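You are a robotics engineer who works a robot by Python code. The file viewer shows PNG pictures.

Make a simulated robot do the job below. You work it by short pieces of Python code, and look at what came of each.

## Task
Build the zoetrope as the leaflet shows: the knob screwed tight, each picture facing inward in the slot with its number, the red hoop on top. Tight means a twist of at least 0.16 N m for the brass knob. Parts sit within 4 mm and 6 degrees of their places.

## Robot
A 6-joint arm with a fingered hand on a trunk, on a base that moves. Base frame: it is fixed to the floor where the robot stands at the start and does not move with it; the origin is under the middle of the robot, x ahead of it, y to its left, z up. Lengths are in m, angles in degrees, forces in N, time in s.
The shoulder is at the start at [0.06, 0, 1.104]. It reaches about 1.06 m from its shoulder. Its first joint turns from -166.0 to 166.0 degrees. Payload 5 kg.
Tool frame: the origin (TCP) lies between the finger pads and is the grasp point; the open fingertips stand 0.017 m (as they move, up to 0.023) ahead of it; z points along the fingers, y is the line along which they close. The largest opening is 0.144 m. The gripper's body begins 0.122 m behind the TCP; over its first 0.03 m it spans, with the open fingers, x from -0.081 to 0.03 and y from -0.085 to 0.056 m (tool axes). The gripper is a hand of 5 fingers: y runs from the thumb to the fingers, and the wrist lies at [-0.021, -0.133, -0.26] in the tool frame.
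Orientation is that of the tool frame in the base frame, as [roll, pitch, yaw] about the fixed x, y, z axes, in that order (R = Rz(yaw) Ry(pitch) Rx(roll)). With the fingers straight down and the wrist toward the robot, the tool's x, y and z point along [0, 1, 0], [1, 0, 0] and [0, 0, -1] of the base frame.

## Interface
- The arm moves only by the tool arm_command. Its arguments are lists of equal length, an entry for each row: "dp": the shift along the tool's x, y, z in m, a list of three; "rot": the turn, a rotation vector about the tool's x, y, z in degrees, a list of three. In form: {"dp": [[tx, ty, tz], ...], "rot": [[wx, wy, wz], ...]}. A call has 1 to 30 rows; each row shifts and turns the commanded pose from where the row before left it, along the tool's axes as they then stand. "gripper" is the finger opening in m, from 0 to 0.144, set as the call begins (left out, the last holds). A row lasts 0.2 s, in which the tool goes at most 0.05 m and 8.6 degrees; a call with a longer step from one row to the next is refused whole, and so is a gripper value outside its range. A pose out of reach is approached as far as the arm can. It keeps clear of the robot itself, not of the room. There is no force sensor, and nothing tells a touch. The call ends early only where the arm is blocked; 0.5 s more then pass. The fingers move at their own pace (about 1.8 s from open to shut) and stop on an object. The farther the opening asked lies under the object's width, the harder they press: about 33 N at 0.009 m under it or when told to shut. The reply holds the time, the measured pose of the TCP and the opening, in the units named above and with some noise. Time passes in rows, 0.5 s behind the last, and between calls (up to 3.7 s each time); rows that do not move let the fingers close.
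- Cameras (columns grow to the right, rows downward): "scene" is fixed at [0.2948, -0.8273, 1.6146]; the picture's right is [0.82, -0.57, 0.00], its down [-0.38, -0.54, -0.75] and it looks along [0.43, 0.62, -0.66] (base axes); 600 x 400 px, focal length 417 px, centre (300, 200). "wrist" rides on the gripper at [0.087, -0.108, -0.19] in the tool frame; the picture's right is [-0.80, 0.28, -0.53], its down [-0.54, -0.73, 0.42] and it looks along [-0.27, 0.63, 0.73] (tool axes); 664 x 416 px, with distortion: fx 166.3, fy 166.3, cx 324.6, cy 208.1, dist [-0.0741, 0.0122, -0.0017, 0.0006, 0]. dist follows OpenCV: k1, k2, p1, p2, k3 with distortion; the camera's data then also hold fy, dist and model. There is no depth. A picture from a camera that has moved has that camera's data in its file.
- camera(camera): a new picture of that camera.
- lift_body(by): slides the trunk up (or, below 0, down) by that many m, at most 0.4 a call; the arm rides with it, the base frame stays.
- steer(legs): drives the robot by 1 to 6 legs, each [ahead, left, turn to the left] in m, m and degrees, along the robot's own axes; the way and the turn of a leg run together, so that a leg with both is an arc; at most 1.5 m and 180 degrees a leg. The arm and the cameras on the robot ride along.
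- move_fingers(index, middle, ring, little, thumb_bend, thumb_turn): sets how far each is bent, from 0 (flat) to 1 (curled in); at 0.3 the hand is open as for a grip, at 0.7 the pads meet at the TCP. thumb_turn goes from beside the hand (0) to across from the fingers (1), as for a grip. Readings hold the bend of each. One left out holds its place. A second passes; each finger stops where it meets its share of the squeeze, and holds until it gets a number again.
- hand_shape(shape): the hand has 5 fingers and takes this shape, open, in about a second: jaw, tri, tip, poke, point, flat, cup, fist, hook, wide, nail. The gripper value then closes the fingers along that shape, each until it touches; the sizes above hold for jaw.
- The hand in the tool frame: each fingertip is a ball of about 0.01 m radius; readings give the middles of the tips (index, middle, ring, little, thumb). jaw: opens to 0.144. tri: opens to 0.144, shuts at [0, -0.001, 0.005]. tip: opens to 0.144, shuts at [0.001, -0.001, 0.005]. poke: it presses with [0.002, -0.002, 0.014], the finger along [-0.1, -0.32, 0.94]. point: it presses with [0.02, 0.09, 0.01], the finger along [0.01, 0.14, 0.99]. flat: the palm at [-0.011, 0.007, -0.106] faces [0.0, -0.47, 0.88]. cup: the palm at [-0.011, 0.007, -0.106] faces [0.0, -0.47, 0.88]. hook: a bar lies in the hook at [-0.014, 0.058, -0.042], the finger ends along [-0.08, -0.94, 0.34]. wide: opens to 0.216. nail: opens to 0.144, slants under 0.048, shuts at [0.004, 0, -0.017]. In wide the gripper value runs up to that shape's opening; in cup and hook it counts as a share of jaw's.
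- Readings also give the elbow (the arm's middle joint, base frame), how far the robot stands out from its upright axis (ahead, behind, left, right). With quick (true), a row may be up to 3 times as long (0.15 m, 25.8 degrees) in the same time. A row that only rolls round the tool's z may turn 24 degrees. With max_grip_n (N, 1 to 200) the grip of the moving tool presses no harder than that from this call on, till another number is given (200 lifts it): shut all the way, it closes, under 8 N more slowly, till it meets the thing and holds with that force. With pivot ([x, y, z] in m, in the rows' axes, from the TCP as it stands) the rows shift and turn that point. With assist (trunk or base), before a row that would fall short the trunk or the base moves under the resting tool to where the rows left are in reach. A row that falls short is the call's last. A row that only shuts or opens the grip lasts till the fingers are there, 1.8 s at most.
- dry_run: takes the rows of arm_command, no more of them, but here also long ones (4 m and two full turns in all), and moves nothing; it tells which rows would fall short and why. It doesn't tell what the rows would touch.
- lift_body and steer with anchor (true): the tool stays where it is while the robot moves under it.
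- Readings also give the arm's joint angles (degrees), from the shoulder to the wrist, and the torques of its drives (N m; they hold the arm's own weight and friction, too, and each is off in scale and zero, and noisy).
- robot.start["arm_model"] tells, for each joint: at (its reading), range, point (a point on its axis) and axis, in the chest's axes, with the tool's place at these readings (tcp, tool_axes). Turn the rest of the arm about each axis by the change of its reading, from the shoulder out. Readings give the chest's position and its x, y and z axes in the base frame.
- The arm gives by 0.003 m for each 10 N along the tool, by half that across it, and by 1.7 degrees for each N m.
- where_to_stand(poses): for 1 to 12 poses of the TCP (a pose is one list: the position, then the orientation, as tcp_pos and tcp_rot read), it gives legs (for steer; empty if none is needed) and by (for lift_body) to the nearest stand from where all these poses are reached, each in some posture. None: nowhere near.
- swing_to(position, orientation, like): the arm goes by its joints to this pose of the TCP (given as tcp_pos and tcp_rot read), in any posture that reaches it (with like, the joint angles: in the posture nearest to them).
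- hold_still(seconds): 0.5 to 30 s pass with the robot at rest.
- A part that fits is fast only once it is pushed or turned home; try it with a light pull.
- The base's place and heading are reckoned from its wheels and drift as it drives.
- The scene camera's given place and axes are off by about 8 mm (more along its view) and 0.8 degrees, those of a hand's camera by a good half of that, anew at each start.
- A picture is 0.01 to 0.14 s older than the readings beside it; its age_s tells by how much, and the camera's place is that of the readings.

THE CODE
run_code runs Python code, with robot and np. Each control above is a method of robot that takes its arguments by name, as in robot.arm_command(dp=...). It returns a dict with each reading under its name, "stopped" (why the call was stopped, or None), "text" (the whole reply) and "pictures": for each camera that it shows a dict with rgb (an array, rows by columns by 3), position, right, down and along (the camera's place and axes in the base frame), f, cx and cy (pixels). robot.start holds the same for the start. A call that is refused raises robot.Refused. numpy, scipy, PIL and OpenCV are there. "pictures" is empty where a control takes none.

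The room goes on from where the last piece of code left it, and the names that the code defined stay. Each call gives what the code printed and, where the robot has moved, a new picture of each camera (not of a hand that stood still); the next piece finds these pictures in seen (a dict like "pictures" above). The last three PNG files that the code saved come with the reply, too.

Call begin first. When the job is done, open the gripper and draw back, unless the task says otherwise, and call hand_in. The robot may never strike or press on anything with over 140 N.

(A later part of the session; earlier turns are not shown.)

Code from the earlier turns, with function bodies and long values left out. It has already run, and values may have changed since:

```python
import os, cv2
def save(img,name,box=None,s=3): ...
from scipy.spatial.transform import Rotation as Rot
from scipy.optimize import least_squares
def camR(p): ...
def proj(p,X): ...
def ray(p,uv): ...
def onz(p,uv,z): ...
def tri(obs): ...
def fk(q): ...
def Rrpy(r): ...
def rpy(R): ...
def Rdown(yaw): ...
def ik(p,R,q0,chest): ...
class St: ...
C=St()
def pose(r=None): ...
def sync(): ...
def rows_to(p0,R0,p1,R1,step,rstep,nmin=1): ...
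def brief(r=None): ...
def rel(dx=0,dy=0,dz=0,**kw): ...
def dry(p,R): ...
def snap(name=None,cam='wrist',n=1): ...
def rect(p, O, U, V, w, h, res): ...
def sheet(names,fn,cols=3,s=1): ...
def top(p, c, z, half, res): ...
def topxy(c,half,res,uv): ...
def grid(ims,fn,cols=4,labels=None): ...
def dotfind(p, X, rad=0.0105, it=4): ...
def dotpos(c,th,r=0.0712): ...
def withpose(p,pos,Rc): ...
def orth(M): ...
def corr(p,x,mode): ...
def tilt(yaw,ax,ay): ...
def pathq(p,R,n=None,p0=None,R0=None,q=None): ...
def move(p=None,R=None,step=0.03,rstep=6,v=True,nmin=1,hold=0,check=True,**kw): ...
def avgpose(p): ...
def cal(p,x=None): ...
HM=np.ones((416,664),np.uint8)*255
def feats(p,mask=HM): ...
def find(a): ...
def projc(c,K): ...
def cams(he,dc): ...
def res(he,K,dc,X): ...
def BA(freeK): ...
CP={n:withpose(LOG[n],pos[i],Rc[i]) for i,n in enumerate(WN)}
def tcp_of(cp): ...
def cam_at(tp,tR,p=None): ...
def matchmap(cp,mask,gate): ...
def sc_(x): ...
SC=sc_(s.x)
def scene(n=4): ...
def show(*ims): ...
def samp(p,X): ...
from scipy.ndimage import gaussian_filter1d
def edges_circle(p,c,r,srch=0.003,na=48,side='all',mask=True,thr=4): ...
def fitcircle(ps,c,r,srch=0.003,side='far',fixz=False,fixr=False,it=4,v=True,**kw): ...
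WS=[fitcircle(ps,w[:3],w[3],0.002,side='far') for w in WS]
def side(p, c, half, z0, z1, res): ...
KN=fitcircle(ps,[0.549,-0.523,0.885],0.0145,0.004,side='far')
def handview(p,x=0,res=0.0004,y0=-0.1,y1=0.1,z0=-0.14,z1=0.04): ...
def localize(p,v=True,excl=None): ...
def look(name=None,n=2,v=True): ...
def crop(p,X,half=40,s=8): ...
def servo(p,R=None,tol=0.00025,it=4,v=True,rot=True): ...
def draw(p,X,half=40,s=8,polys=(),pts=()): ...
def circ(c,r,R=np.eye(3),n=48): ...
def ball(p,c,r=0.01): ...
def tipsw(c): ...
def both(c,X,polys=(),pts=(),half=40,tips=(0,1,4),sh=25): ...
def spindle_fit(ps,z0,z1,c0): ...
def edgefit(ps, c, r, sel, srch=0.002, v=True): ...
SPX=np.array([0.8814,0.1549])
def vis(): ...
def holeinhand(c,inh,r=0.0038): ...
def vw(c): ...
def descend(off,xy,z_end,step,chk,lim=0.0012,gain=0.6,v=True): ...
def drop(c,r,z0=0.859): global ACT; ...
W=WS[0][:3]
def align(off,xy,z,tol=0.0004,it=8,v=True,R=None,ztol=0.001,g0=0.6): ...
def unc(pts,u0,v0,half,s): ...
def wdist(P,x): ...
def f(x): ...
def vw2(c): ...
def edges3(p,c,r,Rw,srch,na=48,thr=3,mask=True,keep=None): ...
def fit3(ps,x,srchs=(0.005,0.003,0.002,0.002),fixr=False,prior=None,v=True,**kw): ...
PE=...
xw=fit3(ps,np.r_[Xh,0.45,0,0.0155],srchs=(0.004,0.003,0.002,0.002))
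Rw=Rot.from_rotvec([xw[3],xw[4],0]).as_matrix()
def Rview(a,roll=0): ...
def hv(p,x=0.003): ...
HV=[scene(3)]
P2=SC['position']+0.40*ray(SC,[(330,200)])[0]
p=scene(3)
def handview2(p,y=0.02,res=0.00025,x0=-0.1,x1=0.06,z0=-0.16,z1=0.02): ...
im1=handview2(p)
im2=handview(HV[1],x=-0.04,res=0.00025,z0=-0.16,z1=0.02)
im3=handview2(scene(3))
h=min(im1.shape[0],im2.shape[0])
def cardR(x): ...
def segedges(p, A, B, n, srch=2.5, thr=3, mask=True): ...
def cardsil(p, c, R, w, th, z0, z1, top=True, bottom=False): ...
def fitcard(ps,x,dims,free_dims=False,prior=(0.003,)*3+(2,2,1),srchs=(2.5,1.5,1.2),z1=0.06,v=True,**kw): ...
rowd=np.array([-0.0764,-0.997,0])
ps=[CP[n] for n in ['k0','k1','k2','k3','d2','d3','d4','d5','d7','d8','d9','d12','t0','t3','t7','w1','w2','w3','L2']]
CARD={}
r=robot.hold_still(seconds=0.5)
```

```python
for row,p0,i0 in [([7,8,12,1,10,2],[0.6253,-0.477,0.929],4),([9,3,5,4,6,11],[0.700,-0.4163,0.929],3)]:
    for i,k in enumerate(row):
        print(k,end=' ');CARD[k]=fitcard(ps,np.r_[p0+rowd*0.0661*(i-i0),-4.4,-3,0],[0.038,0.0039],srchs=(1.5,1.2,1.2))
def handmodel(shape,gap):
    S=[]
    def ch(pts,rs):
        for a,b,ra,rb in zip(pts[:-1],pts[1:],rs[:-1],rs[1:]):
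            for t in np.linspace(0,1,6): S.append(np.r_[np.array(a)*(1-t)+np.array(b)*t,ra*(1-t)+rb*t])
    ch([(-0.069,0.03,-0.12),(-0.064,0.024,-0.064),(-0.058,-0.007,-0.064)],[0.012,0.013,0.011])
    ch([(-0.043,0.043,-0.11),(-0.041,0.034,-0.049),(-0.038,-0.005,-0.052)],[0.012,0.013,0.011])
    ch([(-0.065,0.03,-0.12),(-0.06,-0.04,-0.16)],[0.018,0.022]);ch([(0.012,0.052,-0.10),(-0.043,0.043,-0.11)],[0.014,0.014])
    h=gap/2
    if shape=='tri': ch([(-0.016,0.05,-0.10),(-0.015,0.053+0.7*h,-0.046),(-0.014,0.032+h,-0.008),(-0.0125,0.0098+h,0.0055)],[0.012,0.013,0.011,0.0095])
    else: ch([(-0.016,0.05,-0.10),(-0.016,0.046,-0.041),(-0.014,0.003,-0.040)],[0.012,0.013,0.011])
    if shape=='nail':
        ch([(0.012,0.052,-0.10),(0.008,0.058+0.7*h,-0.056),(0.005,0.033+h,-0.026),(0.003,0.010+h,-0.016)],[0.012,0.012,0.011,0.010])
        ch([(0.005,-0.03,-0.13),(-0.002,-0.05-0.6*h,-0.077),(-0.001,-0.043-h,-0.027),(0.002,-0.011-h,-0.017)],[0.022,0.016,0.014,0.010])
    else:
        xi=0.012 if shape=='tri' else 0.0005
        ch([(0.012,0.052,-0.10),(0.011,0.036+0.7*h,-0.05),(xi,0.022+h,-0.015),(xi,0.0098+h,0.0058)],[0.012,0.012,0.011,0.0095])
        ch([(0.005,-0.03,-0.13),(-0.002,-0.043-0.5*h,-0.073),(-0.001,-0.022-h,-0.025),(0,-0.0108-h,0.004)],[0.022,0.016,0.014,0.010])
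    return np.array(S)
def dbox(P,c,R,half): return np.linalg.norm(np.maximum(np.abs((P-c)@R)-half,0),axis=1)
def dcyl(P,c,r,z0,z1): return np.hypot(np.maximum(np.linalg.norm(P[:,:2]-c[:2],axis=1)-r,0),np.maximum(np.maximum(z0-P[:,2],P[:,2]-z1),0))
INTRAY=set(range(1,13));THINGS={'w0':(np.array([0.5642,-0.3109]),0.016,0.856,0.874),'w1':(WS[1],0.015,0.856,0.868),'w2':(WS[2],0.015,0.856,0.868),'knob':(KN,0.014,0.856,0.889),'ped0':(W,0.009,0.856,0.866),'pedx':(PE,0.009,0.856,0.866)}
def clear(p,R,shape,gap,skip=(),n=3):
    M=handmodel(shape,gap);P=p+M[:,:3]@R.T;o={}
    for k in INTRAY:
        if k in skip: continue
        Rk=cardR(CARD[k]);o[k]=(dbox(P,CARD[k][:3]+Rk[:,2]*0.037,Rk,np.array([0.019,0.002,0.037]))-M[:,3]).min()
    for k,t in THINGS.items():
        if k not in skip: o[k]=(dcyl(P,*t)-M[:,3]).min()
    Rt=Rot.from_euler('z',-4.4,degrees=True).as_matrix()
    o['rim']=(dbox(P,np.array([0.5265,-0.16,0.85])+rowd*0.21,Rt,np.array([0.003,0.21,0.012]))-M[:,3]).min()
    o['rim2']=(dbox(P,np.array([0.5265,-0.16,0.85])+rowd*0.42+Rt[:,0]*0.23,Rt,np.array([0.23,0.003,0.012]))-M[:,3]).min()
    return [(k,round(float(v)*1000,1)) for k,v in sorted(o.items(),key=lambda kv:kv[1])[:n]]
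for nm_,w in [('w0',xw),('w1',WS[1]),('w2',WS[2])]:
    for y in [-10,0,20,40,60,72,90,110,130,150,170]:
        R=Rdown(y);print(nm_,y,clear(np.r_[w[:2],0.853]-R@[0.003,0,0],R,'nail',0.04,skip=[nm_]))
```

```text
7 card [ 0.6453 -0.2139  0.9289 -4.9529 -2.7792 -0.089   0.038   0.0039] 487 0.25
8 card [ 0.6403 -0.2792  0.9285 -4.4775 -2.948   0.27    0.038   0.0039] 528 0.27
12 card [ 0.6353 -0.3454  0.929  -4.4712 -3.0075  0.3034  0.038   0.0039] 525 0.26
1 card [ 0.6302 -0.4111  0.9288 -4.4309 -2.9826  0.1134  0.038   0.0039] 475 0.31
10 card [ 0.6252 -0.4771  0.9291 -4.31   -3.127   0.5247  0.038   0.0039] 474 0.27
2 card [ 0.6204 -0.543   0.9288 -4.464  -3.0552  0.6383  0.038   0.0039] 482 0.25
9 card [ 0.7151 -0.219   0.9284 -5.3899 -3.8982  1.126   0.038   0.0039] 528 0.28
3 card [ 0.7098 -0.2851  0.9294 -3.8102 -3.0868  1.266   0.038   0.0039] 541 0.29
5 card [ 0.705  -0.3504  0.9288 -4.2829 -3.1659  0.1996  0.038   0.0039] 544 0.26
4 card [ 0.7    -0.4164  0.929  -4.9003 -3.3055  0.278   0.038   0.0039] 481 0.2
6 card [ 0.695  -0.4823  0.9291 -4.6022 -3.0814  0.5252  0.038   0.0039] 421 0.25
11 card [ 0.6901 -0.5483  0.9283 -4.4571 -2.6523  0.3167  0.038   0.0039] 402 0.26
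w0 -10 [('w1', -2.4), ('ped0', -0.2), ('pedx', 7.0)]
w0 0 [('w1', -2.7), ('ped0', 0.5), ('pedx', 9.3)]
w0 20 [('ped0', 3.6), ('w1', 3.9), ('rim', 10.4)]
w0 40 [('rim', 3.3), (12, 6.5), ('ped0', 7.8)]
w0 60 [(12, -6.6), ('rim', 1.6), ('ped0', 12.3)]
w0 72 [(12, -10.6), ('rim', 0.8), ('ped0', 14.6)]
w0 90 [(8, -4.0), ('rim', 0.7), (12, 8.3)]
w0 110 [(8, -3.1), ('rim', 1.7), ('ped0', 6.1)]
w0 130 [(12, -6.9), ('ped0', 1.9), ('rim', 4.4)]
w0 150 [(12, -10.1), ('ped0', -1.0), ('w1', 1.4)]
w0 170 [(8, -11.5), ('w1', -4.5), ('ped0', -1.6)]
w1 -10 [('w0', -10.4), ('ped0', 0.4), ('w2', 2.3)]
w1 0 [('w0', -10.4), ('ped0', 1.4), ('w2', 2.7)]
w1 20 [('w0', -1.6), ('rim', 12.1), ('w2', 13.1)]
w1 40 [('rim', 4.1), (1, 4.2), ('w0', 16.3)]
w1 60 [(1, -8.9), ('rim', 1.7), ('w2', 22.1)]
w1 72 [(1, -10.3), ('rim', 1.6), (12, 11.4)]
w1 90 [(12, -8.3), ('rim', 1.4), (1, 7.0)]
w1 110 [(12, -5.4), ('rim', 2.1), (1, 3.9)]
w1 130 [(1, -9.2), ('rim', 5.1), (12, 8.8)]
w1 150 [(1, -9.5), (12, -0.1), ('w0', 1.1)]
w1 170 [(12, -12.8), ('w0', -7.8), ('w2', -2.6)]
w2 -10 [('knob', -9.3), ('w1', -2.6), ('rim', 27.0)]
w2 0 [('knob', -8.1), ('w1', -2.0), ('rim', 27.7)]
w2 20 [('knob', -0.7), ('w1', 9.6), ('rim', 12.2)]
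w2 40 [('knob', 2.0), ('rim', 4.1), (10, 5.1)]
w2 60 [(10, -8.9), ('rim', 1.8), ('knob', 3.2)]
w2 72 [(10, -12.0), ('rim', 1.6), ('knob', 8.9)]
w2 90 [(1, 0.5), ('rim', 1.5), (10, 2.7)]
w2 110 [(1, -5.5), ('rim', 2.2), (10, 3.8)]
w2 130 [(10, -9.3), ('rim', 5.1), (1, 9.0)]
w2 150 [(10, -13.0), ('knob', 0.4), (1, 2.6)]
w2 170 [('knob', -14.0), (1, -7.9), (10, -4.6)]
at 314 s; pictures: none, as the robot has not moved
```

```python
ch=np.array(C.last['chest position']);print(ch)
for cz in [1.08,1.0,0.95,0.9]:
    chz=np.r_[ch[:2],cz];print('chest',cz)
    for w in [xw,WS[1],WS[2]]:
        q=np.array(C.last['joint angles']);o=[]
        for p,y in [(np.r_[w[:2],0.98],90),(np.r_[w[:2],0.98],70),(np.r_[w[:2],0.98],50),(np.r_[w[:2],0.98],33),(np.r_[w[:2],0.92],33),(np.r_[w[:2],0.853],33)]:
            q,e=ik(p,Rdown(y),q,chz);o.append(q[5].round())
        print('  ',o,q.round(),round(e,4))
    for y in [20,90,160,190]:
        print('   stand',y,ik(np.r_[SPX,1.0],Rdown(y),[-20,30,0,80,(y-110)*0.6,50,(110-y)],chz))
for y in [30,33,36,39]:
    R=Rdown(y);print(y,clear(np.r_[0.5645,-0.310,0.853]-R@[0.003,0,0],R,'nail',0.038,skip=['w0'],n=4))
```

```text
[ 0.1301 -0.07    1.0827]
chest 1.08
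   [np.float64(45.0), np.float64(29.0), np.float64(24.0), np.float64(34.0), np.float64(25.0), np.float64(21.0)] [ 27.   3.   0. 143. -92.  21. 107.] 0.0
   [np.float64(49.0), np.float64(33.0), np.float64(22.0), np.float64(28.0), np.float64(19.0), np.float64(14.0)] [ 36.   7.   0. 138. -94.  14. 104.] 0.0
   [np.float64(55.0), np.float64(38.0), np.float64(24.0), np.float64(24.0), np.float64(15.0), np.float64(8.0)] [ 45.  12.   0. 131. -87.   8.  93.] 0.0
   stand 20 (array([-28.6558,  51.4353,   0.    ,  45.3534, -71.5735, 109.1183,  65.8962]), np.float64(4.690899968554112e-10))
   stand 90 (array([-19.9637,  27.4897,   0.    ,  84.246 , -31.4913,  40.3917,  23.3315]), np.float64(2.9190535459401874e-15))
   stand 160 (array([ -7.8258,  41.5649,   0.    ,  62.0601,  16.3604,  73.6645, -96.1536]), np.float64(1.4296078667430572e-08))
   stand 190 (array([  -7.4717,   63.1462,    0.    ,   24.6036,   -0.668 ,  114.2541, -128.3986]), np.float64(3.428973967233605e-08))
chest 1.0
   [np.float64(56.0), np.float64(42.0), np.float64(39.0), np.float64(47.0), np.float64(37.0), np.float64(27.0)] [ 27.  -9.   0. 140. -57.  27.  66.] 0.0
   [np.float64(60.0), np.float64(45.0), np.float64(37.0), np.float64(41.0), np.float64(31.0), np.float64(21.0)] [ 36.  -4.   0. 136. -49.  21.  54.] 0.0
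   [np.float64(65.0), np.float64(49.0), np.float64(38.0), np.float64(38.0), np.float64(28.0), np.float64(17.0)] [ 45.   3.   0. 128. -33.  17.  33.] 0.0
   stand 20 (array([-28.651 ,  54.1675,   0.    ,  29.3874, -81.0113, 124.9662,  49.2043]), np.float64(1.7082274439001847e-13))
   stand 90 (array([-19.9587,  24.794 ,   0.    ,  76.864 , -30.6703,  51.6465,  14.9783]), np.float64(2.05894798241985e-09))
   stand 160 (array([ -7.8205,  40.6541,   0.    ,  52.4015,   9.8564,  84.4237, -93.3428]), np.float64(4.571222134357016e-12))
   stand 190 (array([  -7.344 ,   64.1491,    0.    ,   11.7759,   -6.4506,  126.1662, -128.3289]), np.float64(0.013282794789619743))
chest 0.95
   [np.float64(63.0), np.float64(51.0), np.float64(47.0), np.float64(55.0), np.float64(45.0), np.float64(34.0)] [ 27. -14.   0. 137. -47.  34.  51.] 0.0
   [np.float64(67.0), np.float64(53.0), np.float64(46.0), np.float64(50.0), np.float64(40.0), np.float64(29.0)] [ 36.  -9.   0. 132. -38.  29.  38.] 0.0
   [np.float64(72.0), np.float64(56.0), np.float64(46.0), np.float64(46.0), np.float64(36.0), np.float64(25.0)] [ 45.  -2.   0. 125. -26.  25.  21.] 0.0
   stand 20 (array([-28.7111,  60.0618,   0.    ,  11.7629, -92.7823, 139.6158,  32.085 ]), np.float64(0.007026280676664475))
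   stand 90 (array([-19.9554,  24.3434,   0.    ,  70.5516, -31.2579,  59.4033,  10.1014]), np.float64(8.66539657042218e-14))
   stand 160 (array([ -7.8171,  42.1821,   0.    ,  42.8907,   5.2494,  92.9753, -92.1351]), np.float64(6.792497108388034e-13))
   stand 190 (array([  -7.1866,   60.5502,    0.    ,   11.774 ,   -7.1173,  128.1706, -127.6656]), np.float64(0.026749198579972298))
chest 0.9
   [np.float64(70.0), np.float64(59.0), np.float64(56.0), np.float64(62.0), np.float64(53.0), np.float64(42.0)] [ 27. -18.   0. 133. -42.  42.  40.] 0.0
   [np.float64(74.0), np.float64(60.0), np.float64(54.0), np.float64(58.0), np.float64(48.0), np.float64(37.0)] [ 36. -13.   0. 128. -34.  37.  29.] 0.0
   [np.float64(79.0), np.float64(63.0), np.float64(54.0), np.float64(54.0), np.float64(44.0), np.float64(33.0)] [ 45.  -5.   0. 121. -23.  33.  14.] 0.0
   stand 20 (array([-28.8758,  56.5198,   0.    ,  11.7623, -94.8414, 141.261 ,  28.9496]), np.float64(0.02282705231793296))
   stand 90 (array([-19.9519,  25.0647,   0.    ,  62.534 , -32.6266,  67.9399,   5.1257]), np.float64(1.546447786555094e-08))
   stand 160 (array([ -7.8134,  47.9821,   0.    ,  25.7691,  -1.2344, 105.7815, -91.6751]), np.float64(1.2593146268284123e-09))
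   stand 190 (array([  -6.9749,   57.0551,    0.    ,   11.7762,   -7.3618,  129.6488, -126.7701]), np.float64(0.042389352526872974))
30 [('ped0', 4.9), ('rim', 5.7), ('w1', 11.9), (12, 16.8)]
33 [('rim', 4.8), ('ped0', 5.5), ('w1', 13.2), (12, 13.5)]
36 [('rim', 4.3), ('ped0', 6.1), (12, 10.4), ('w1', 13.6)]
39 [('rim', 3.8), ('ped0', 6.7), (12, 7.6), ('w1', 14.1)]
at 314 s; pictures: none, as the robot has not moved
```

```python
rel(dz=0.03,v=False)
r=robot.lift_body(by=-0.085);C.last=r;C.p=C.p+[0,0,-0.085];brief()
Rg=Rdown(34);wc=xw[:3]-0.002*Rw[:,2]
pin=np.array([0.003,0,-0.004])   # point between the nail tips
move(np.r_[wc[:2],0.98]-Rg@pin,Rg,gripper=0.04)
move(np.r_[wc[:2],0.895]-Rg@pin,step=0.015,hold=1)
c=align(pin,wc[:2],0.882,tol=0.0008,R=Rg,it=4)
print(c['tips'],c['nin'])
show(both(c,wc+[0,0,0.01],[(circ(xw,0.015,Rw),(0,255,0))],half=45,sh=45))
```

```text
t 316.1 tcp [0.5797, -0.4194, 0.9934] [-179.9, 0.1, 110.1] err mm [-0.3  0.6 -1.6] deg [-0.13  0.06  0.1 ] gap 0.0394 q [56.5, 8.8, 0.0, 98.7, 16.1, 80.3, -113.2] 
t 319.9 tcp [0.5624, -0.3095, 0.9745] [-179.9, 0.0, 34.1] err mm [ 0.4  2.1 -1.5] deg [0.08 0.06 0.1 ] gap 0.0394 q [26.8, -19.7, 0.0, 130.6, -39.4, 45.5, 34.1] 
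t 321.6 tcp [0.5616, -0.3083, 0.8879] [-179.9, 0.0, 34.1] err mm [-0.4  3.3 -3.1] deg [0.08 0.06 0.1 ] gap 0.0394 q [26.6, -13.6, 0.0, 138.4, -47.5, 32.0, 52.0] 
  align 0 err [  0.41  -3.63 -10.21] [-0.09 -0.04 -0.14]
  align 1 err [ 0.8   2.39 -0.58] [-0.08 -0.13 -0.16]
  align 2 err [ 0.18  0.27 -1.48] [-0.06 -0.07 -0.1 ]
  align 3 err [ 0.31 -0.2  -0.14] [-0.07 -0.06 -0.09]
[[ 0.0012  0.0306 -0.0165]
 [-0.0121 -0.0059 -0.0674]
 [-0.0345 -0.0102 -0.0778]
 [-0.0508 -0.013  -0.0874]
 [ 0.0012 -0.0322 -0.017 ]] 7
at 324 s; pictures: scene, wrist, a.png
```

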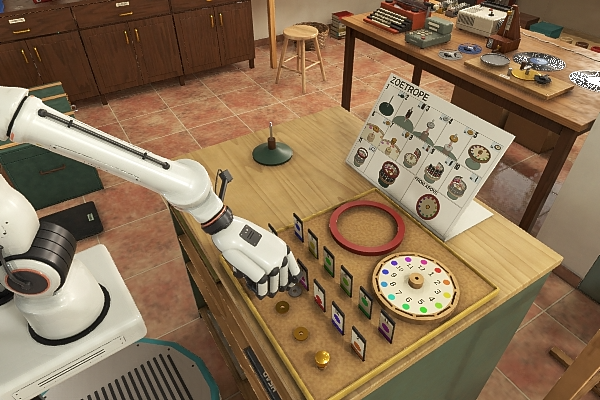

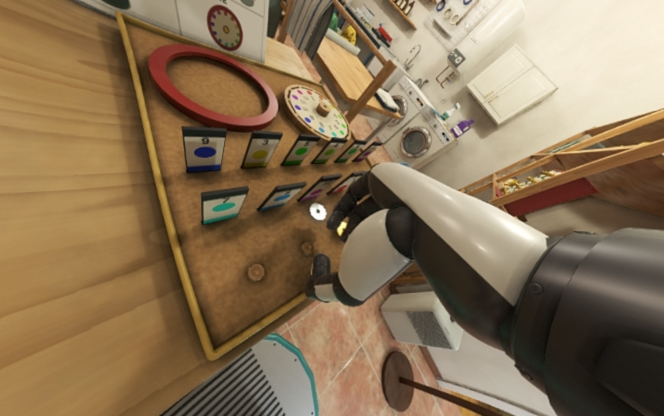

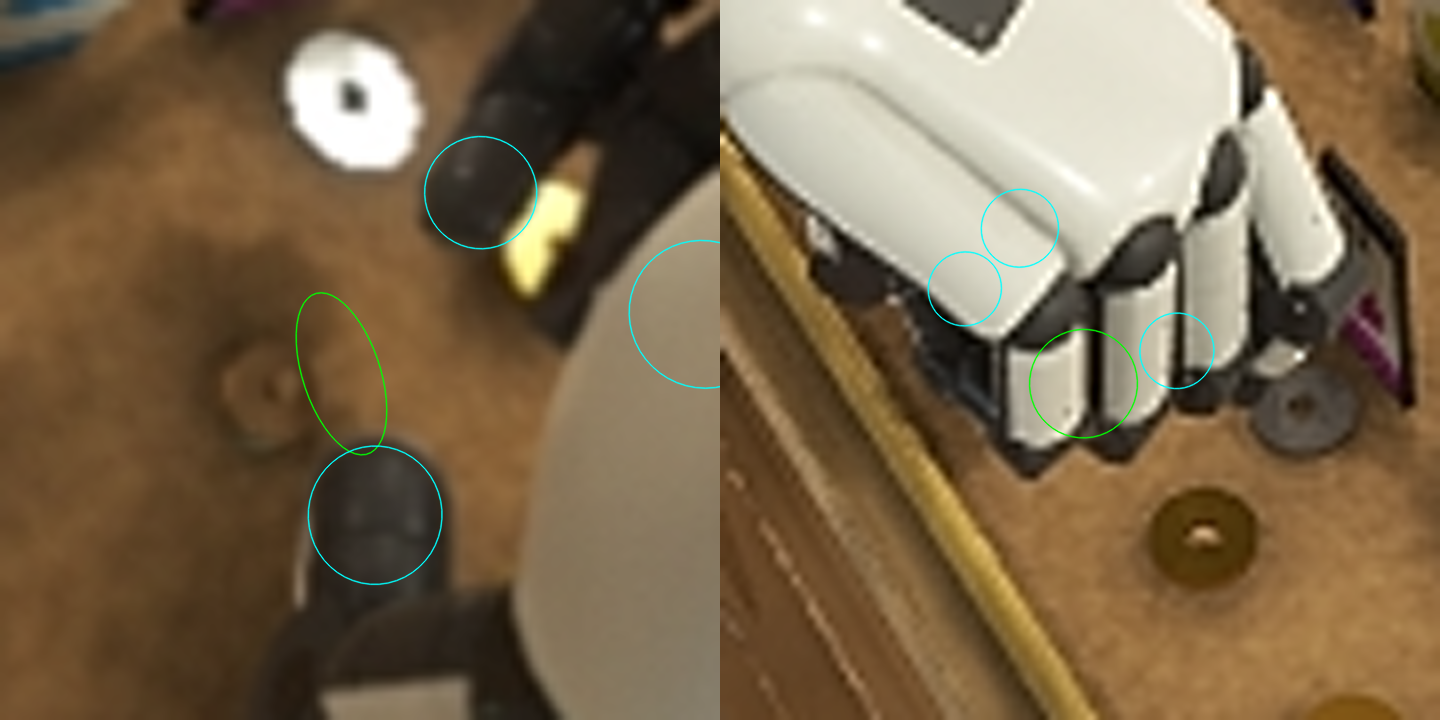

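```python
CP['x0']=c;CP['xs']=C.s
w0=onz(c,[(317.5,211.5)],0.86)[0];print(w0)
rel(dz=0.09,step=0.02)
for i,(p,y) in enumerate([([0.60,-0.40,0.955],60),([0.60,-0.42,0.955],95),([0.56,-0.36,0.955],100)]):
    move(p,y,hold=1);look('x%d'%(i+1),n=3)
ps=[CP['x%d'%i] for i in range(4)]+[CP['xs']]
w0=fitcircle(ps,w0,0.015,0.004,side='far',mask=True)
xw2=fit3(ps,np.r_[w0[:3],0,0,0.015],srchs=(0.002,0.002))
for k in [8,12,1]: print((fitcard(ps,CARD[k][:6],[0.038,0.0039],srchs=(1.5,1.2),v=False)-CARD[k]).round(4))
fitcircle(ps,WS[1][:3],0.015,0.003,side='far');fitcircle(ps,W-[0,0,0.004],0.009,0.003,side='far')
THINGS['w0']=(w0,0.015,0.856,0.86)
for y in [-40,-30,-20,-10,0,10,20,30,150,160,170,180]:
    R=Rdown(y);print(y,clear(np.r_[w0[:2],0.852]-R@[0.003,0,0],R,'nail',0.04,skip=['w0']))
```

```text
[ 0.6102 -0.3492  0.86  ]
t 325.7 tcp [0.5605, -0.3136, 0.9714] [-180.0, 0.0, 34.2] err mm [-2.4 -0.9  1.8] deg [0.  0.  0.2] gap 0.0394 q [27.5, -19.4, 0.0, 130.8, -39.0, 44.6, 33.9] 
t 327.9 tcp [0.6, -0.3975, 0.9529] [179.9, 0.0, 60.0] err mm [ 0.   2.5 -2.1] deg [-0.05 -0.09  0.  ] gap 0.0394 q [44.4, -4.6, 0.0, 119.9, 8.8, 34.1, -35.8] 
loc n 297 near 103 corr [-0.7  0.8 -0.   0.3 -0.1  0.6] sd [0.13 0.09 0.11] vtcp [ 0.5998 -0.3974  0.9524] [179.87   0.14  60.  ]
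t 329.7 tcp [0.6002, -0.418, 0.9515] [179.8, 0.2, 94.9] err mm [ 0.2  2.  -3.5] deg [-0.18 -0.22 -0.1 ] gap 0.0394 q [53.7, 7.0, 0.0, 107.3, 24.5, 60.8, -97.0] 
loc n 376 near 23 corr [-0.5 -0.7 -0.9  0.1  0.7  0.1] sd [0.11 0.11 0.1 ] vtcp [ 0.5998 -0.4189  0.9507] [179.8    0.16  94.94]
t 330.9 tcp [0.5579, -0.3572, 0.951] [-179.9, 0.1, 99.9] err mm [-2.1  2.8 -4. ] deg [-0.12  0.08 -0.1 ] gap 0.0394 q [53.7, -2.8, 0.0, 118.1, 24.3, 63.5, -102.7] 
loc n 316 near 22 corr [-0.3 -0.  -0.  -0.  -0.1 -0.4] sd [0.12 0.13 0.11] vtcp [ 0.5581 -0.3571  0.9514] [-179.96    0.11   99.84]
circle [ 0.6109 -0.3504  0.8602  0.0148] n 99 med px 0.12
fit3 [ 0.611  -0.3501  0.86  ] [-4.8 -0.2] 0.0148 205 0.15
[-0.0034  0.0004  0.0005  0.2048 -2.6991 -1.0673  0.     -0.    ]
[-0.0004 -0.0004  0.0004  0.8661 -0.4134  0.1351  0.      0.    ]
[-0.0008 -0.0007  0.0018 -1.7806  0.0839 -0.2672  0.      0.    ]
circle [ 0.5619 -0.3729  0.8678  0.0152] n 77 med px 0.14
circle [ 0.568  -0.2984  0.8628  0.0089] n 105 med px 0.19
-40 [(8, -9.7), (12, -4.0), ('w1', 0.9)]
-30 [(8, -15.6), (12, 2.3), ('w1', 7.4)]
-20 [(8, -6.0), (12, 8.1), ('w1', 12.7)]
-10 [(8, 4.7), (1, 9.2), (12, 13.5)]
0 [(1, -1.4), (8, 14.5), ('w1', 17.4)]
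10 [(1, -12.0), ('ped0', 10.5), (12, 14.6)]
20 [(1, -11.4), ('ped0', 2.2), (12, 10.0)]
30 [(1, -9.8), ('ped0', -1.5), (12, 5.3)]
150 [(8, -12.0), (12, -11.8), (5, 6.9)]
160 [(12, -12.2), (8, -3.7), (5, 6.8)]
170 [(12, -9.2), (8, -4.5), (1, 7.0)]
180 [(8, -4.4), (12, -4.2), (1, -3.8)]
at 331 s; pictures: scene, wrist
```

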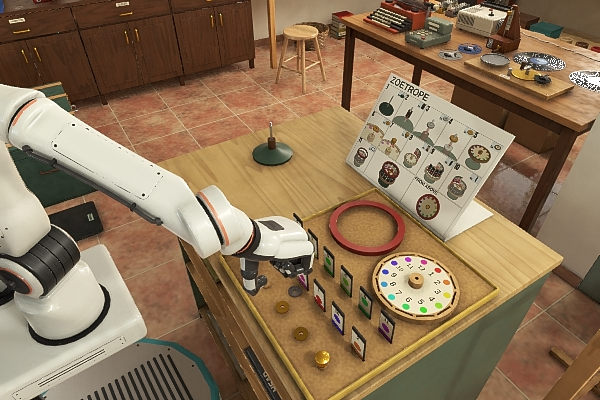

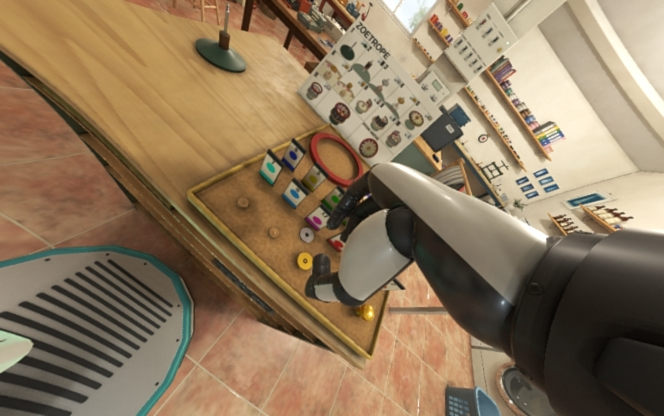

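```python
def cardpoly(x,h=0.073,w=0.038,th=0.004,col=(0,255,0)):
    R=cardR(x);P=lambda a,b,c_:x[:3]+R@[a*w/2,b*th/2,c_*h]
    return [(np.array([P(-1,s,0),P(1,s,0),P(1,s,1),P(-1,s,1),P(-1,s,0)]),col) for s in(1,-1)]
pl=sum([cardpoly(CARD[k]) for k in range(1,13)],[])
grid([draw(CP[n],CARD[8][:3]-[0,0,0.03],45,9,pl) for n in ['x0','x1','x2','w2']],'a.png',2)
r=robot.hold_still(seconds=0.5)
```

```text
at 331 s; pictures: scene, wrist, a.png
```

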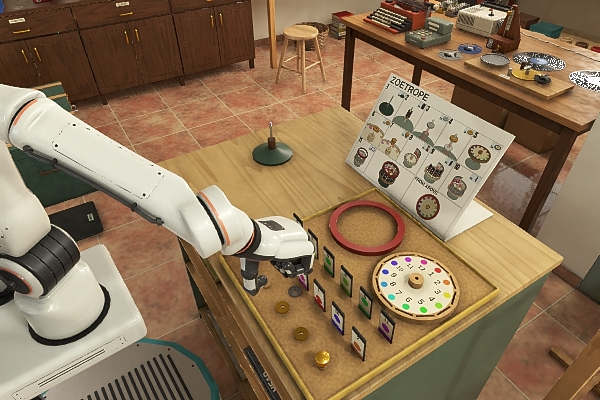

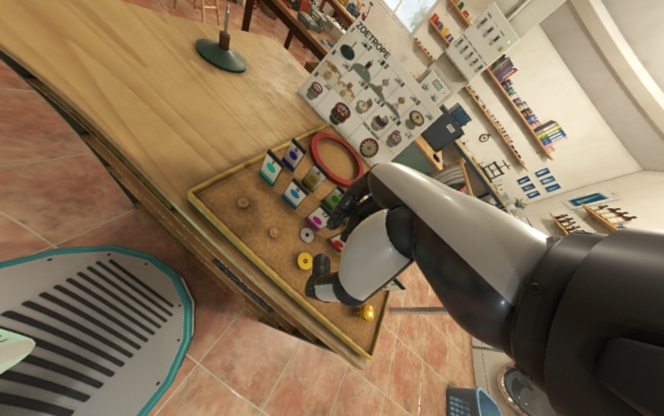

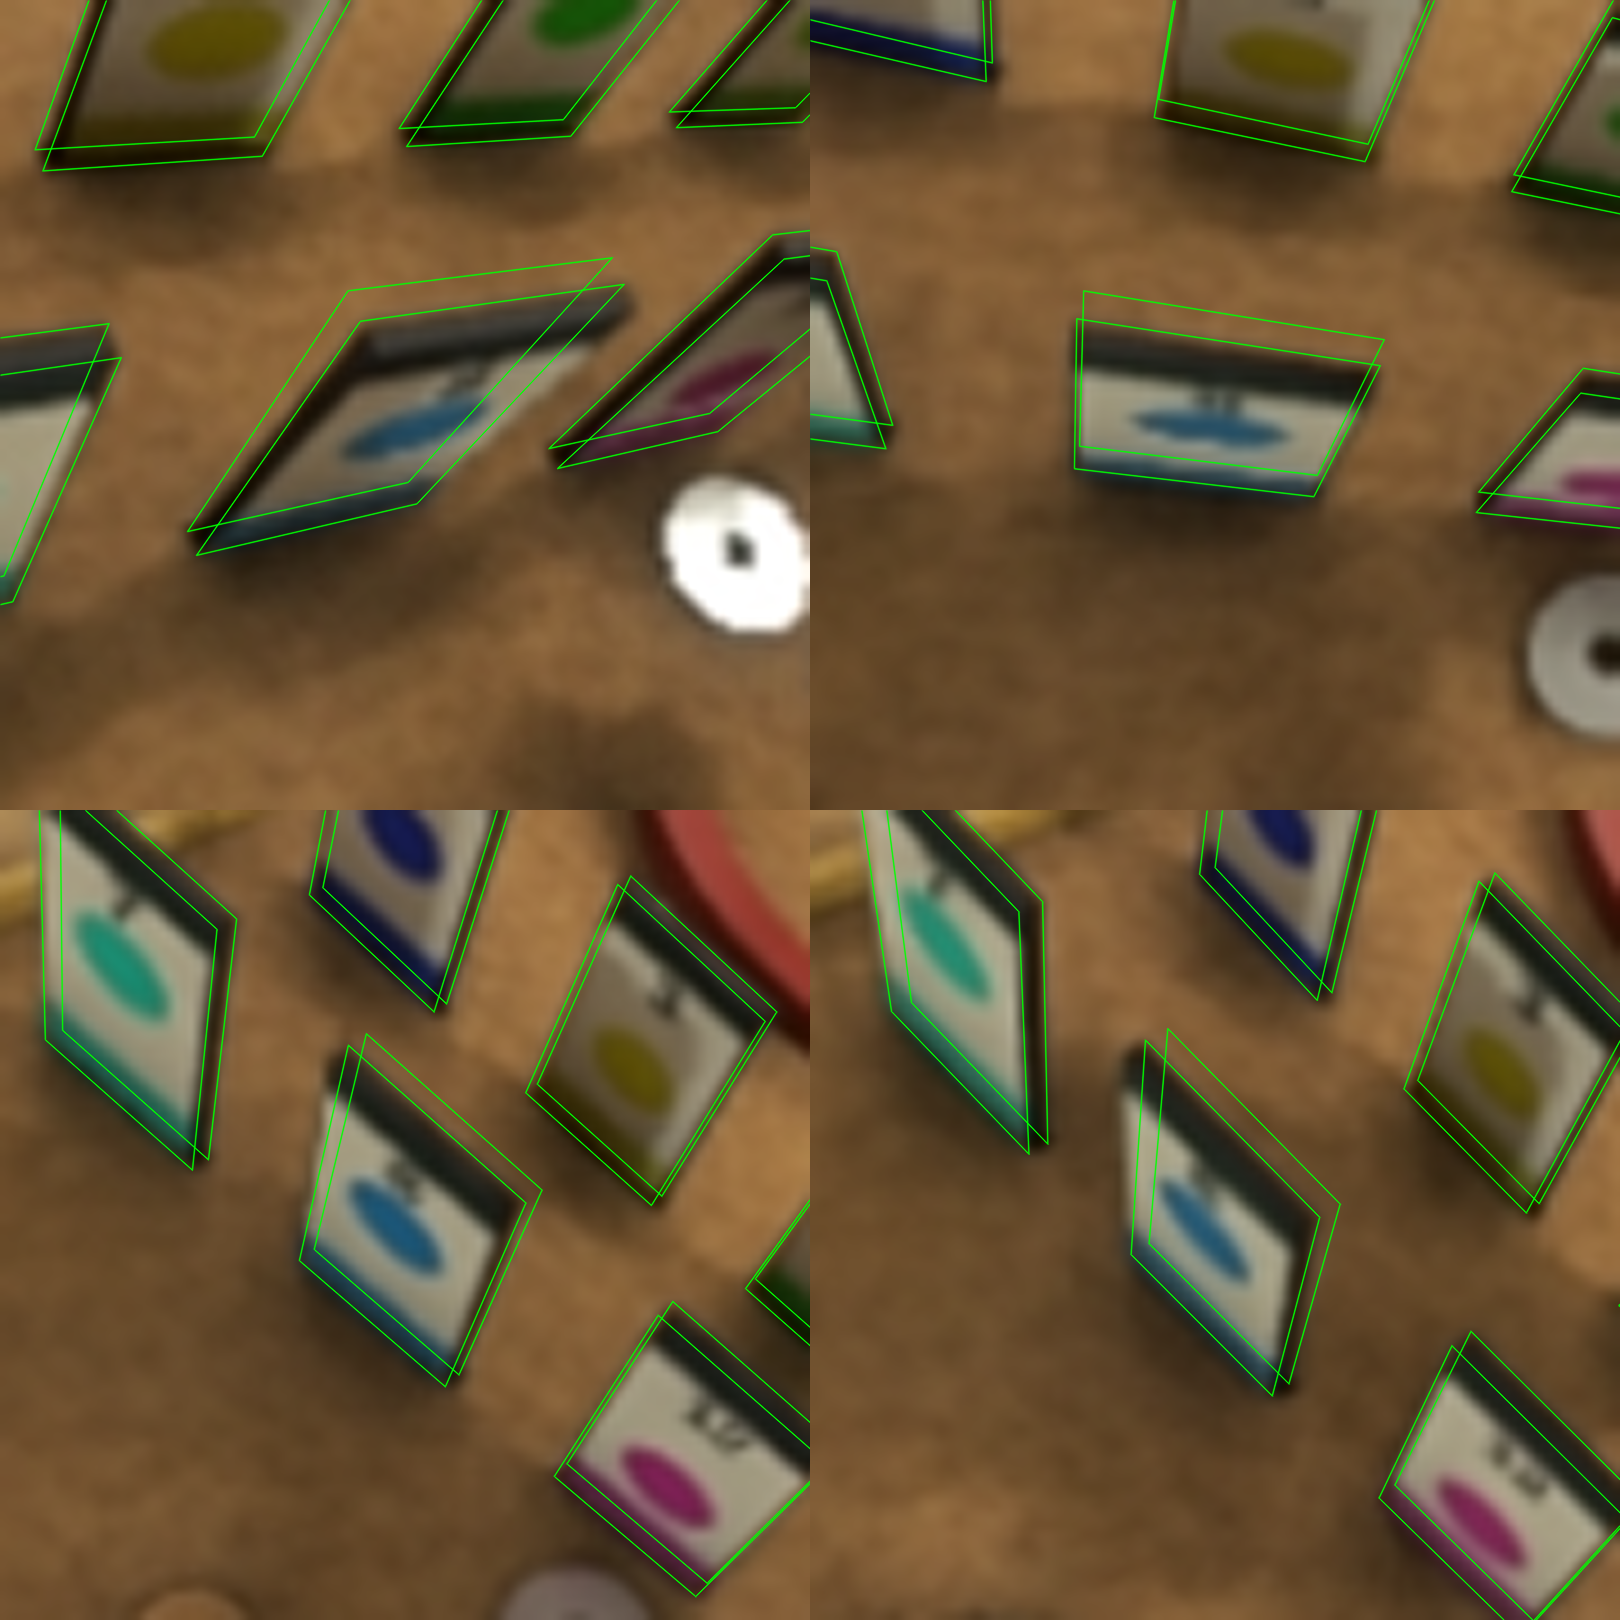

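```python
CARD[8]=fitcard([CP[n] for n in ['x0','x1','x2','x3','w1','w2','w3']],CARD[8][:6]+[-0.0035,0,0,0,-3,0],[0.038,0.0039],srchs=(1.5,1.2,1.2))
for y in [-9,-7,-5]: print(y,clear(np.r_[w0[:2],0.852]-Rdown(y)@[0.002,0,0],Rdown(y),'nail',0.04,skip=['w0']))
Rg=Rdown(-6.5);pin=np.array([0.002,-0.0005,-0.004])
move(np.r_[w0[:2],0.965]-Rg@pin,Rg)
c=align(pin,w0[:2],0.945,tol=0.0008,R=Rg,it=3)
move(C.p+[0,0,-0.04],step=0.01,hold=1)
c=align(pin,w0[:2],0.89,tol=0.0008,R=Rg,it=3)
show(both(c,w0[:3]+[0,0,0.02],[(circ(w0,0.015),(0,255,0))]+cardpoly(CARD[8])+cardpoly(CARD[1])+cardpoly(CARD[12]),half=90,sh=45,tips=(0,4)))
```

```text
card [ 0.6358 -0.2791  0.9284 -4.555  -7.0387  0.0528  0.038   0.0039] 246 0.25
-9 [(8, 0.4), (1, 7.2), (12, 13.0)]
-7 [(8, 2.5), (1, 5.2), (12, 14.1)]
-5 [(1, 3.1), (8, 4.7), (12, 15.2)]
t 335.9 tcp [0.6085, -0.3499, 0.9575] [179.9, 0.1, -6.7] err mm [-0.4  0.8 -3.5] deg [-0.09  0.11 -0.2 ] gap 0.0394 q [19.5, 1.5, 0.0, 112.6, -62.0, 74.7, 74.5] 
  align 0 err [  0.18   0.51 -16.07] [ 0.03 -0.15  0.13]
  align 1 err [-0.88 -1.23 -0.48] [ 0.   -0.22  0.11]
  align 2 err [ 0.25 -1.02 -0.28] [ 0.02 -0.19  0.1 ]
  align 3 err [ 0.17 -0.16  0.12] [ 0.02 -0.19  0.11]
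t 339.2 tcp [0.6067, -0.3505, 0.9001] [179.9, 0.1, -6.7] err mm [-1.9  1.2 -4.4] deg [-0.09  0.11 -0.2 ] gap 0.0394 q [19.4, 4.9, 0.0, 117.3, -62.6, 67.4, 83.2] 
  align 0 err [  1.67   0.02 -14.  ] [-0.01 -0.1   0.12]
  align 1 err [ 0.56 -0.03 -0.81] [ 0.03 -0.16  0.08]
at 340 s; pictures: scene, wrist, a.png
```

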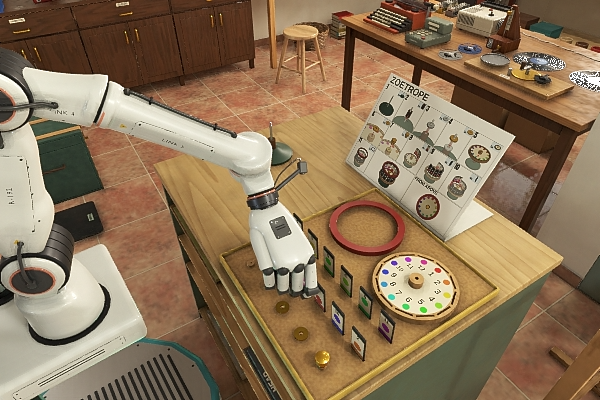

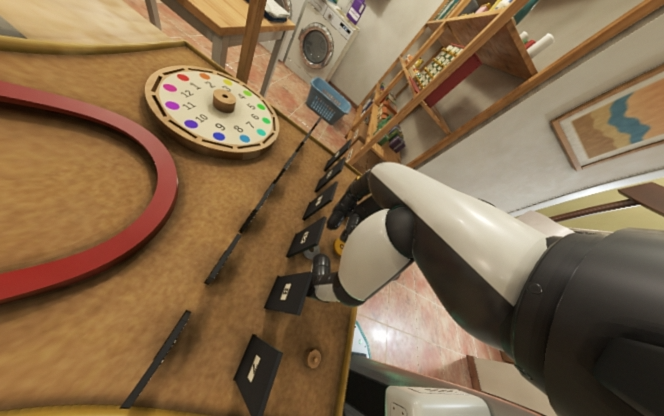

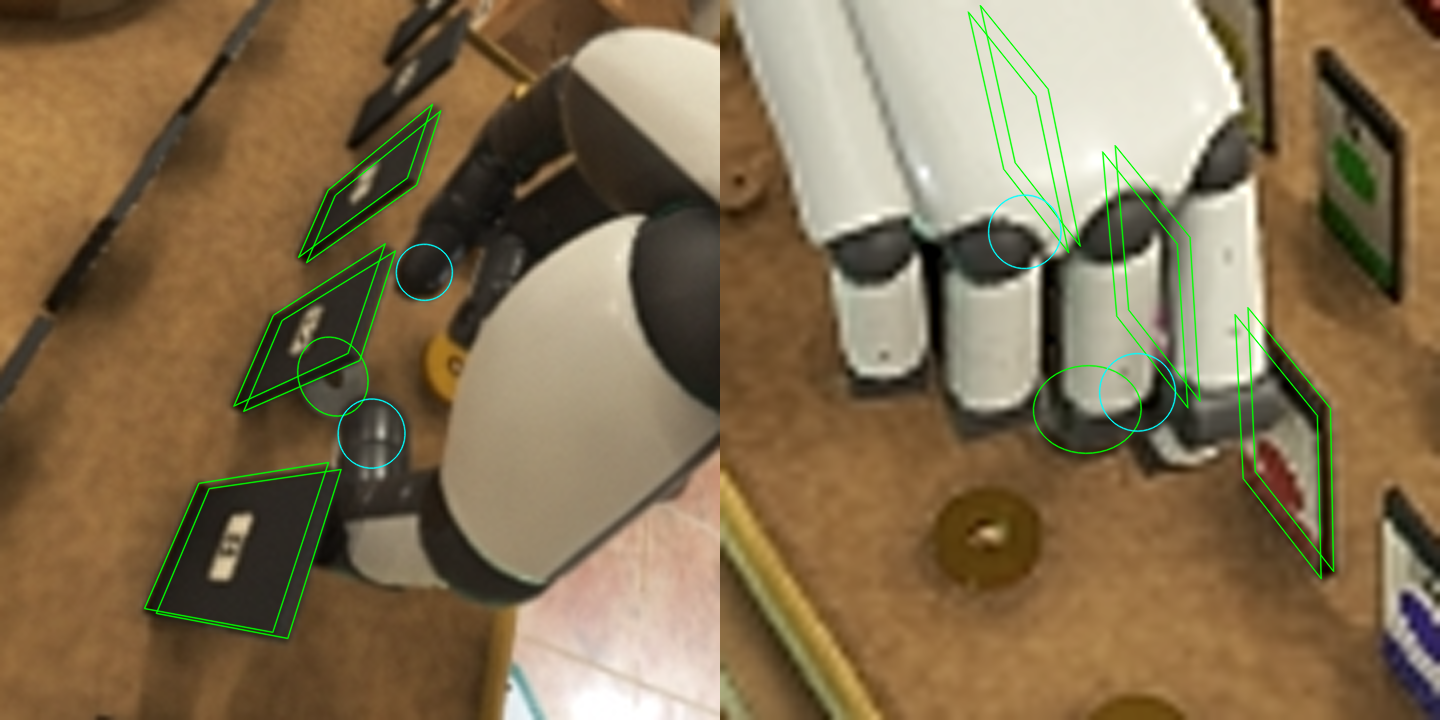

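```python
c=descend(pin,w0[:2],0.861,0.008,lambda c:np.zeros(3))
c=descend(pin,w0[:2],0.8548,0.0018,lambda c:np.zeros(3))
def wv(c,X,polys=(),half=30): return np.clip((draw(c,X,half,600//(2*half),polys)/255.)**0.7*290,0,255).astype(np.uint8)
ims=[wv(c,w0[:3],[(circ(w0,0.015),(0,255,0))])]
move(gripper=0.0,max_grip_n=5,hold=8)
c=look('g_w0');print(c['tips'][[0,4]],C.last['joint torques'])
ims.append(wv(c,w0[:3],[(circ(w0,0.015),(0,255,0))]))
inh=c['vR'].T@(w0[:3]-c['vp']);print(inh)
rel(dz=0.008,step=0.008,hold=1)
c=look();print(c['tips'][[0,4]]);Xt=c['vp']+c['vR']@inh
ims.append(wv(c,Xt,[(circ(Xt,0.015),(0,255,0))]))
show(np.hstack(ims))
```

```text
z 0.8826 xy [ 0.4 -1. ] lag [ 0.7 -0.1  3.8] shift [0. 0. 0.] tipz [-16.5 -67.4 -17. ] T -22.09 -14.36
z 0.8750 xy [ 1.  -0.3] lag [-0.1 -0.1  3.5] shift [0. 0. 0.] tipz [-16.5 -67.4 -17. ] T -21.09 -14.92
z 0.8675 xy [ 0.1 -0.1] lag [ 0.2 -0.2  2.9] shift [0. 0. 0.] tipz [-16.5 -67.4 -17. ] T -21.57 -13.53
z 0.8598 xy [-0.2 -0.4] lag [0.4 0.2 4.1] shift [0. 0. 0.] tipz [-16.5 -67.4 -17. ] T -21.32 -13.83
z 0.8586 xy [1.1 0.5] lag [-0.8 -0.6  3.6] shift [0. 0. 0.] tipz [-16.5 -67.4 -17. ] T -20.96 -13.99
z 0.8558 xy [-0.1 -0.2] lag [-0.2 -0.1  4.5] shift [0. 0. 0.] tipz [-16.5 -67.4 -17. ] T -21.37 -13.78
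z 0.8558 xy [0.3 1.3] lag [-0.6 -1.5  3.5] shift [0. 0. 0.] tipz [-16.5 -67.4 -17. ] T -21.5 -13.71
z 0.8549 xy [ 0.1 -0.2] lag [-0.6 -0.7  3.4] shift [0. 0. 0.] tipz [-16.5 -67.4 -17. ] T -21.52 -13.86
t 349.2 tcp [0.6097, -0.3503, 0.8518] [179.8, 0.1, -6.6] err mm [ 1.3  1.3 -2.5] deg [-0.19  0.12 -0.1 ] gap 0.0186 q [19.4, 9.3, 0.0, 119.8, -64.3, 61.6, 91.1] 
loc n 27 near 17 corr [-0.3 -0.4 -0.4  1.4  1.2  1.5] sd [0.23 0.18 0.24] vtcp [ 0.6091 -0.3509  0.8514] [179.94   0.12  -6.55]
[[ 0.0042  0.0187 -0.0161]
 [ 0.0033 -0.0243 -0.017 ]] [-2.09, -20.87, -0.27, -13.58, -1.54, 0.05, 0.09]
[ 0.0018 -0.0007 -0.0088]
t 350.1 tcp [0.6082, -0.352, 0.86] [179.9, 0.1, -6.7] err mm [-0.2 -0.4 -2.3] deg [-0.09  0.11 -0.2 ] gap 0.0186 q [19.6, 8.5, 0.0, 119.4, -63.9, 62.4, 89.7] 
loc n 33 near 18 corr [ 0.1  0.3 -0.8  0.3  2.1  0.7] sd [0.21 0.14 0.22] vtcp [ 0.6086 -0.3518  0.8593] [179.99   0.08  -6.57]
[[ 0.0042  0.0187 -0.0161]
 [ 0.0033 -0.0243 -0.017 ]]
at 350 s; pictures: scene, wrist, a.png
```

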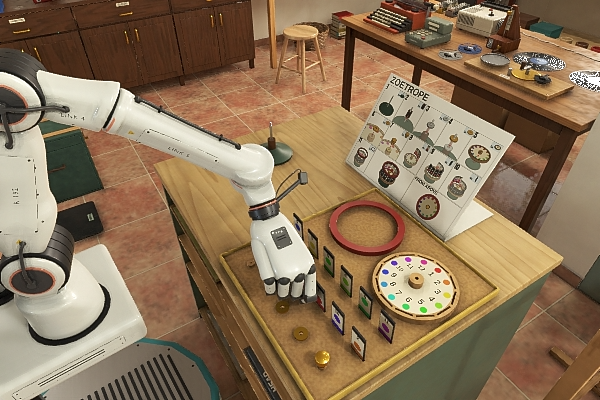

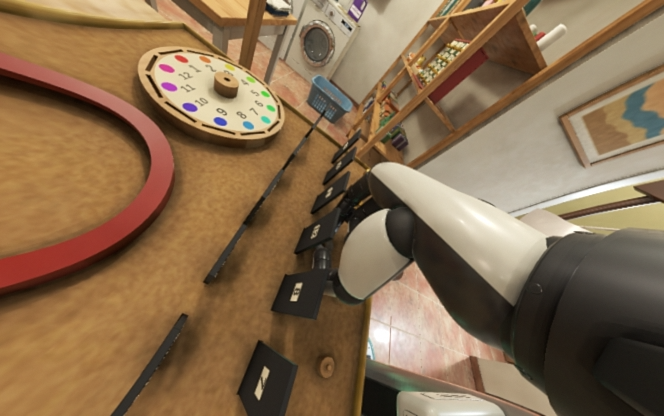

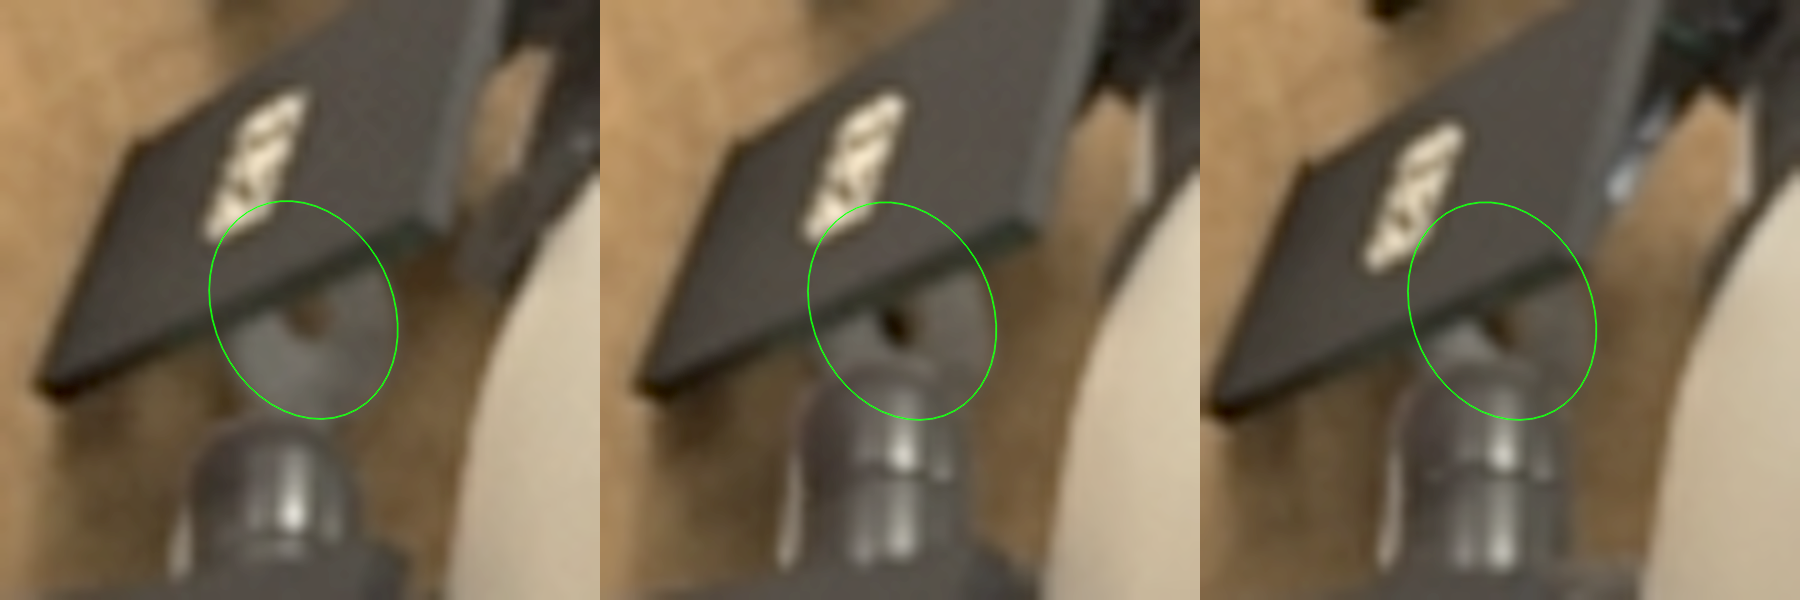

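```python
rel(dz=0.104,step=0.008)
c=look(n=3);print(c['tips'][[0,4]]);Xt=c['vp']+c['vR']@inh
ims=[wv(c,Xt,[(circ(Xt,0.015),(0,255,0))])]
move([0.62,-0.22,0.99],40,step=0.015,rstep=4)
c=look(n=3);print(c['tips'][[0,4]]);Xt=c['vp']+c['vR']@inh
ims.append(wv(c,Xt,[(circ(Xt,0.015),(0,255,0))]))
show(np.hstack(ims))
```

```text
t 353.1 tcp [0.6076, -0.3505, 0.9634] [179.8, 0.0, -6.6] err mm [-0.8  1.1 -2.9] deg [-0.2   0.02 -0.1 ] gap 0.0186 q [19.4, 1.0, 0.0, 112.2, -62.0, 75.4, 73.6] 
loc n 76 near 38 corr [ 0.1 -0.3 -0.1  1.6  0.9  1.8] sd [0.25 0.14 0.24] vtcp [ 0.6082 -0.3505  0.9636] [179.94   0.08  -6.56]
[[ 0.0042  0.0187 -0.0161]
 [ 0.0033 -0.0243 -0.017 ]]
t 355.8 tcp [0.6203, -0.2185, 0.9875] [179.6, 0.3, 40.2] err mm [ 0.3  1.5 -2.5] deg [-0.5  -0.03  0.2 ] gap 0.0186 q [10.3, -17.1, 0.0, 126.5, -47.2, 52.9, 44.0] 
loc n 217 near 83 corr [-0.3  0.   0.8  0.3 -0.1 -0.4] sd [0.2  0.11 0.14] vtcp [ 0.6194 -0.2191  0.988 ] [179.58   0.31  40.08]
[[ 0.0042  0.0187 -0.0161]
 [ 0.0033 -0.0243 -0.017 ]]
at 356 s; pictures: scene, wrist, a.png
```

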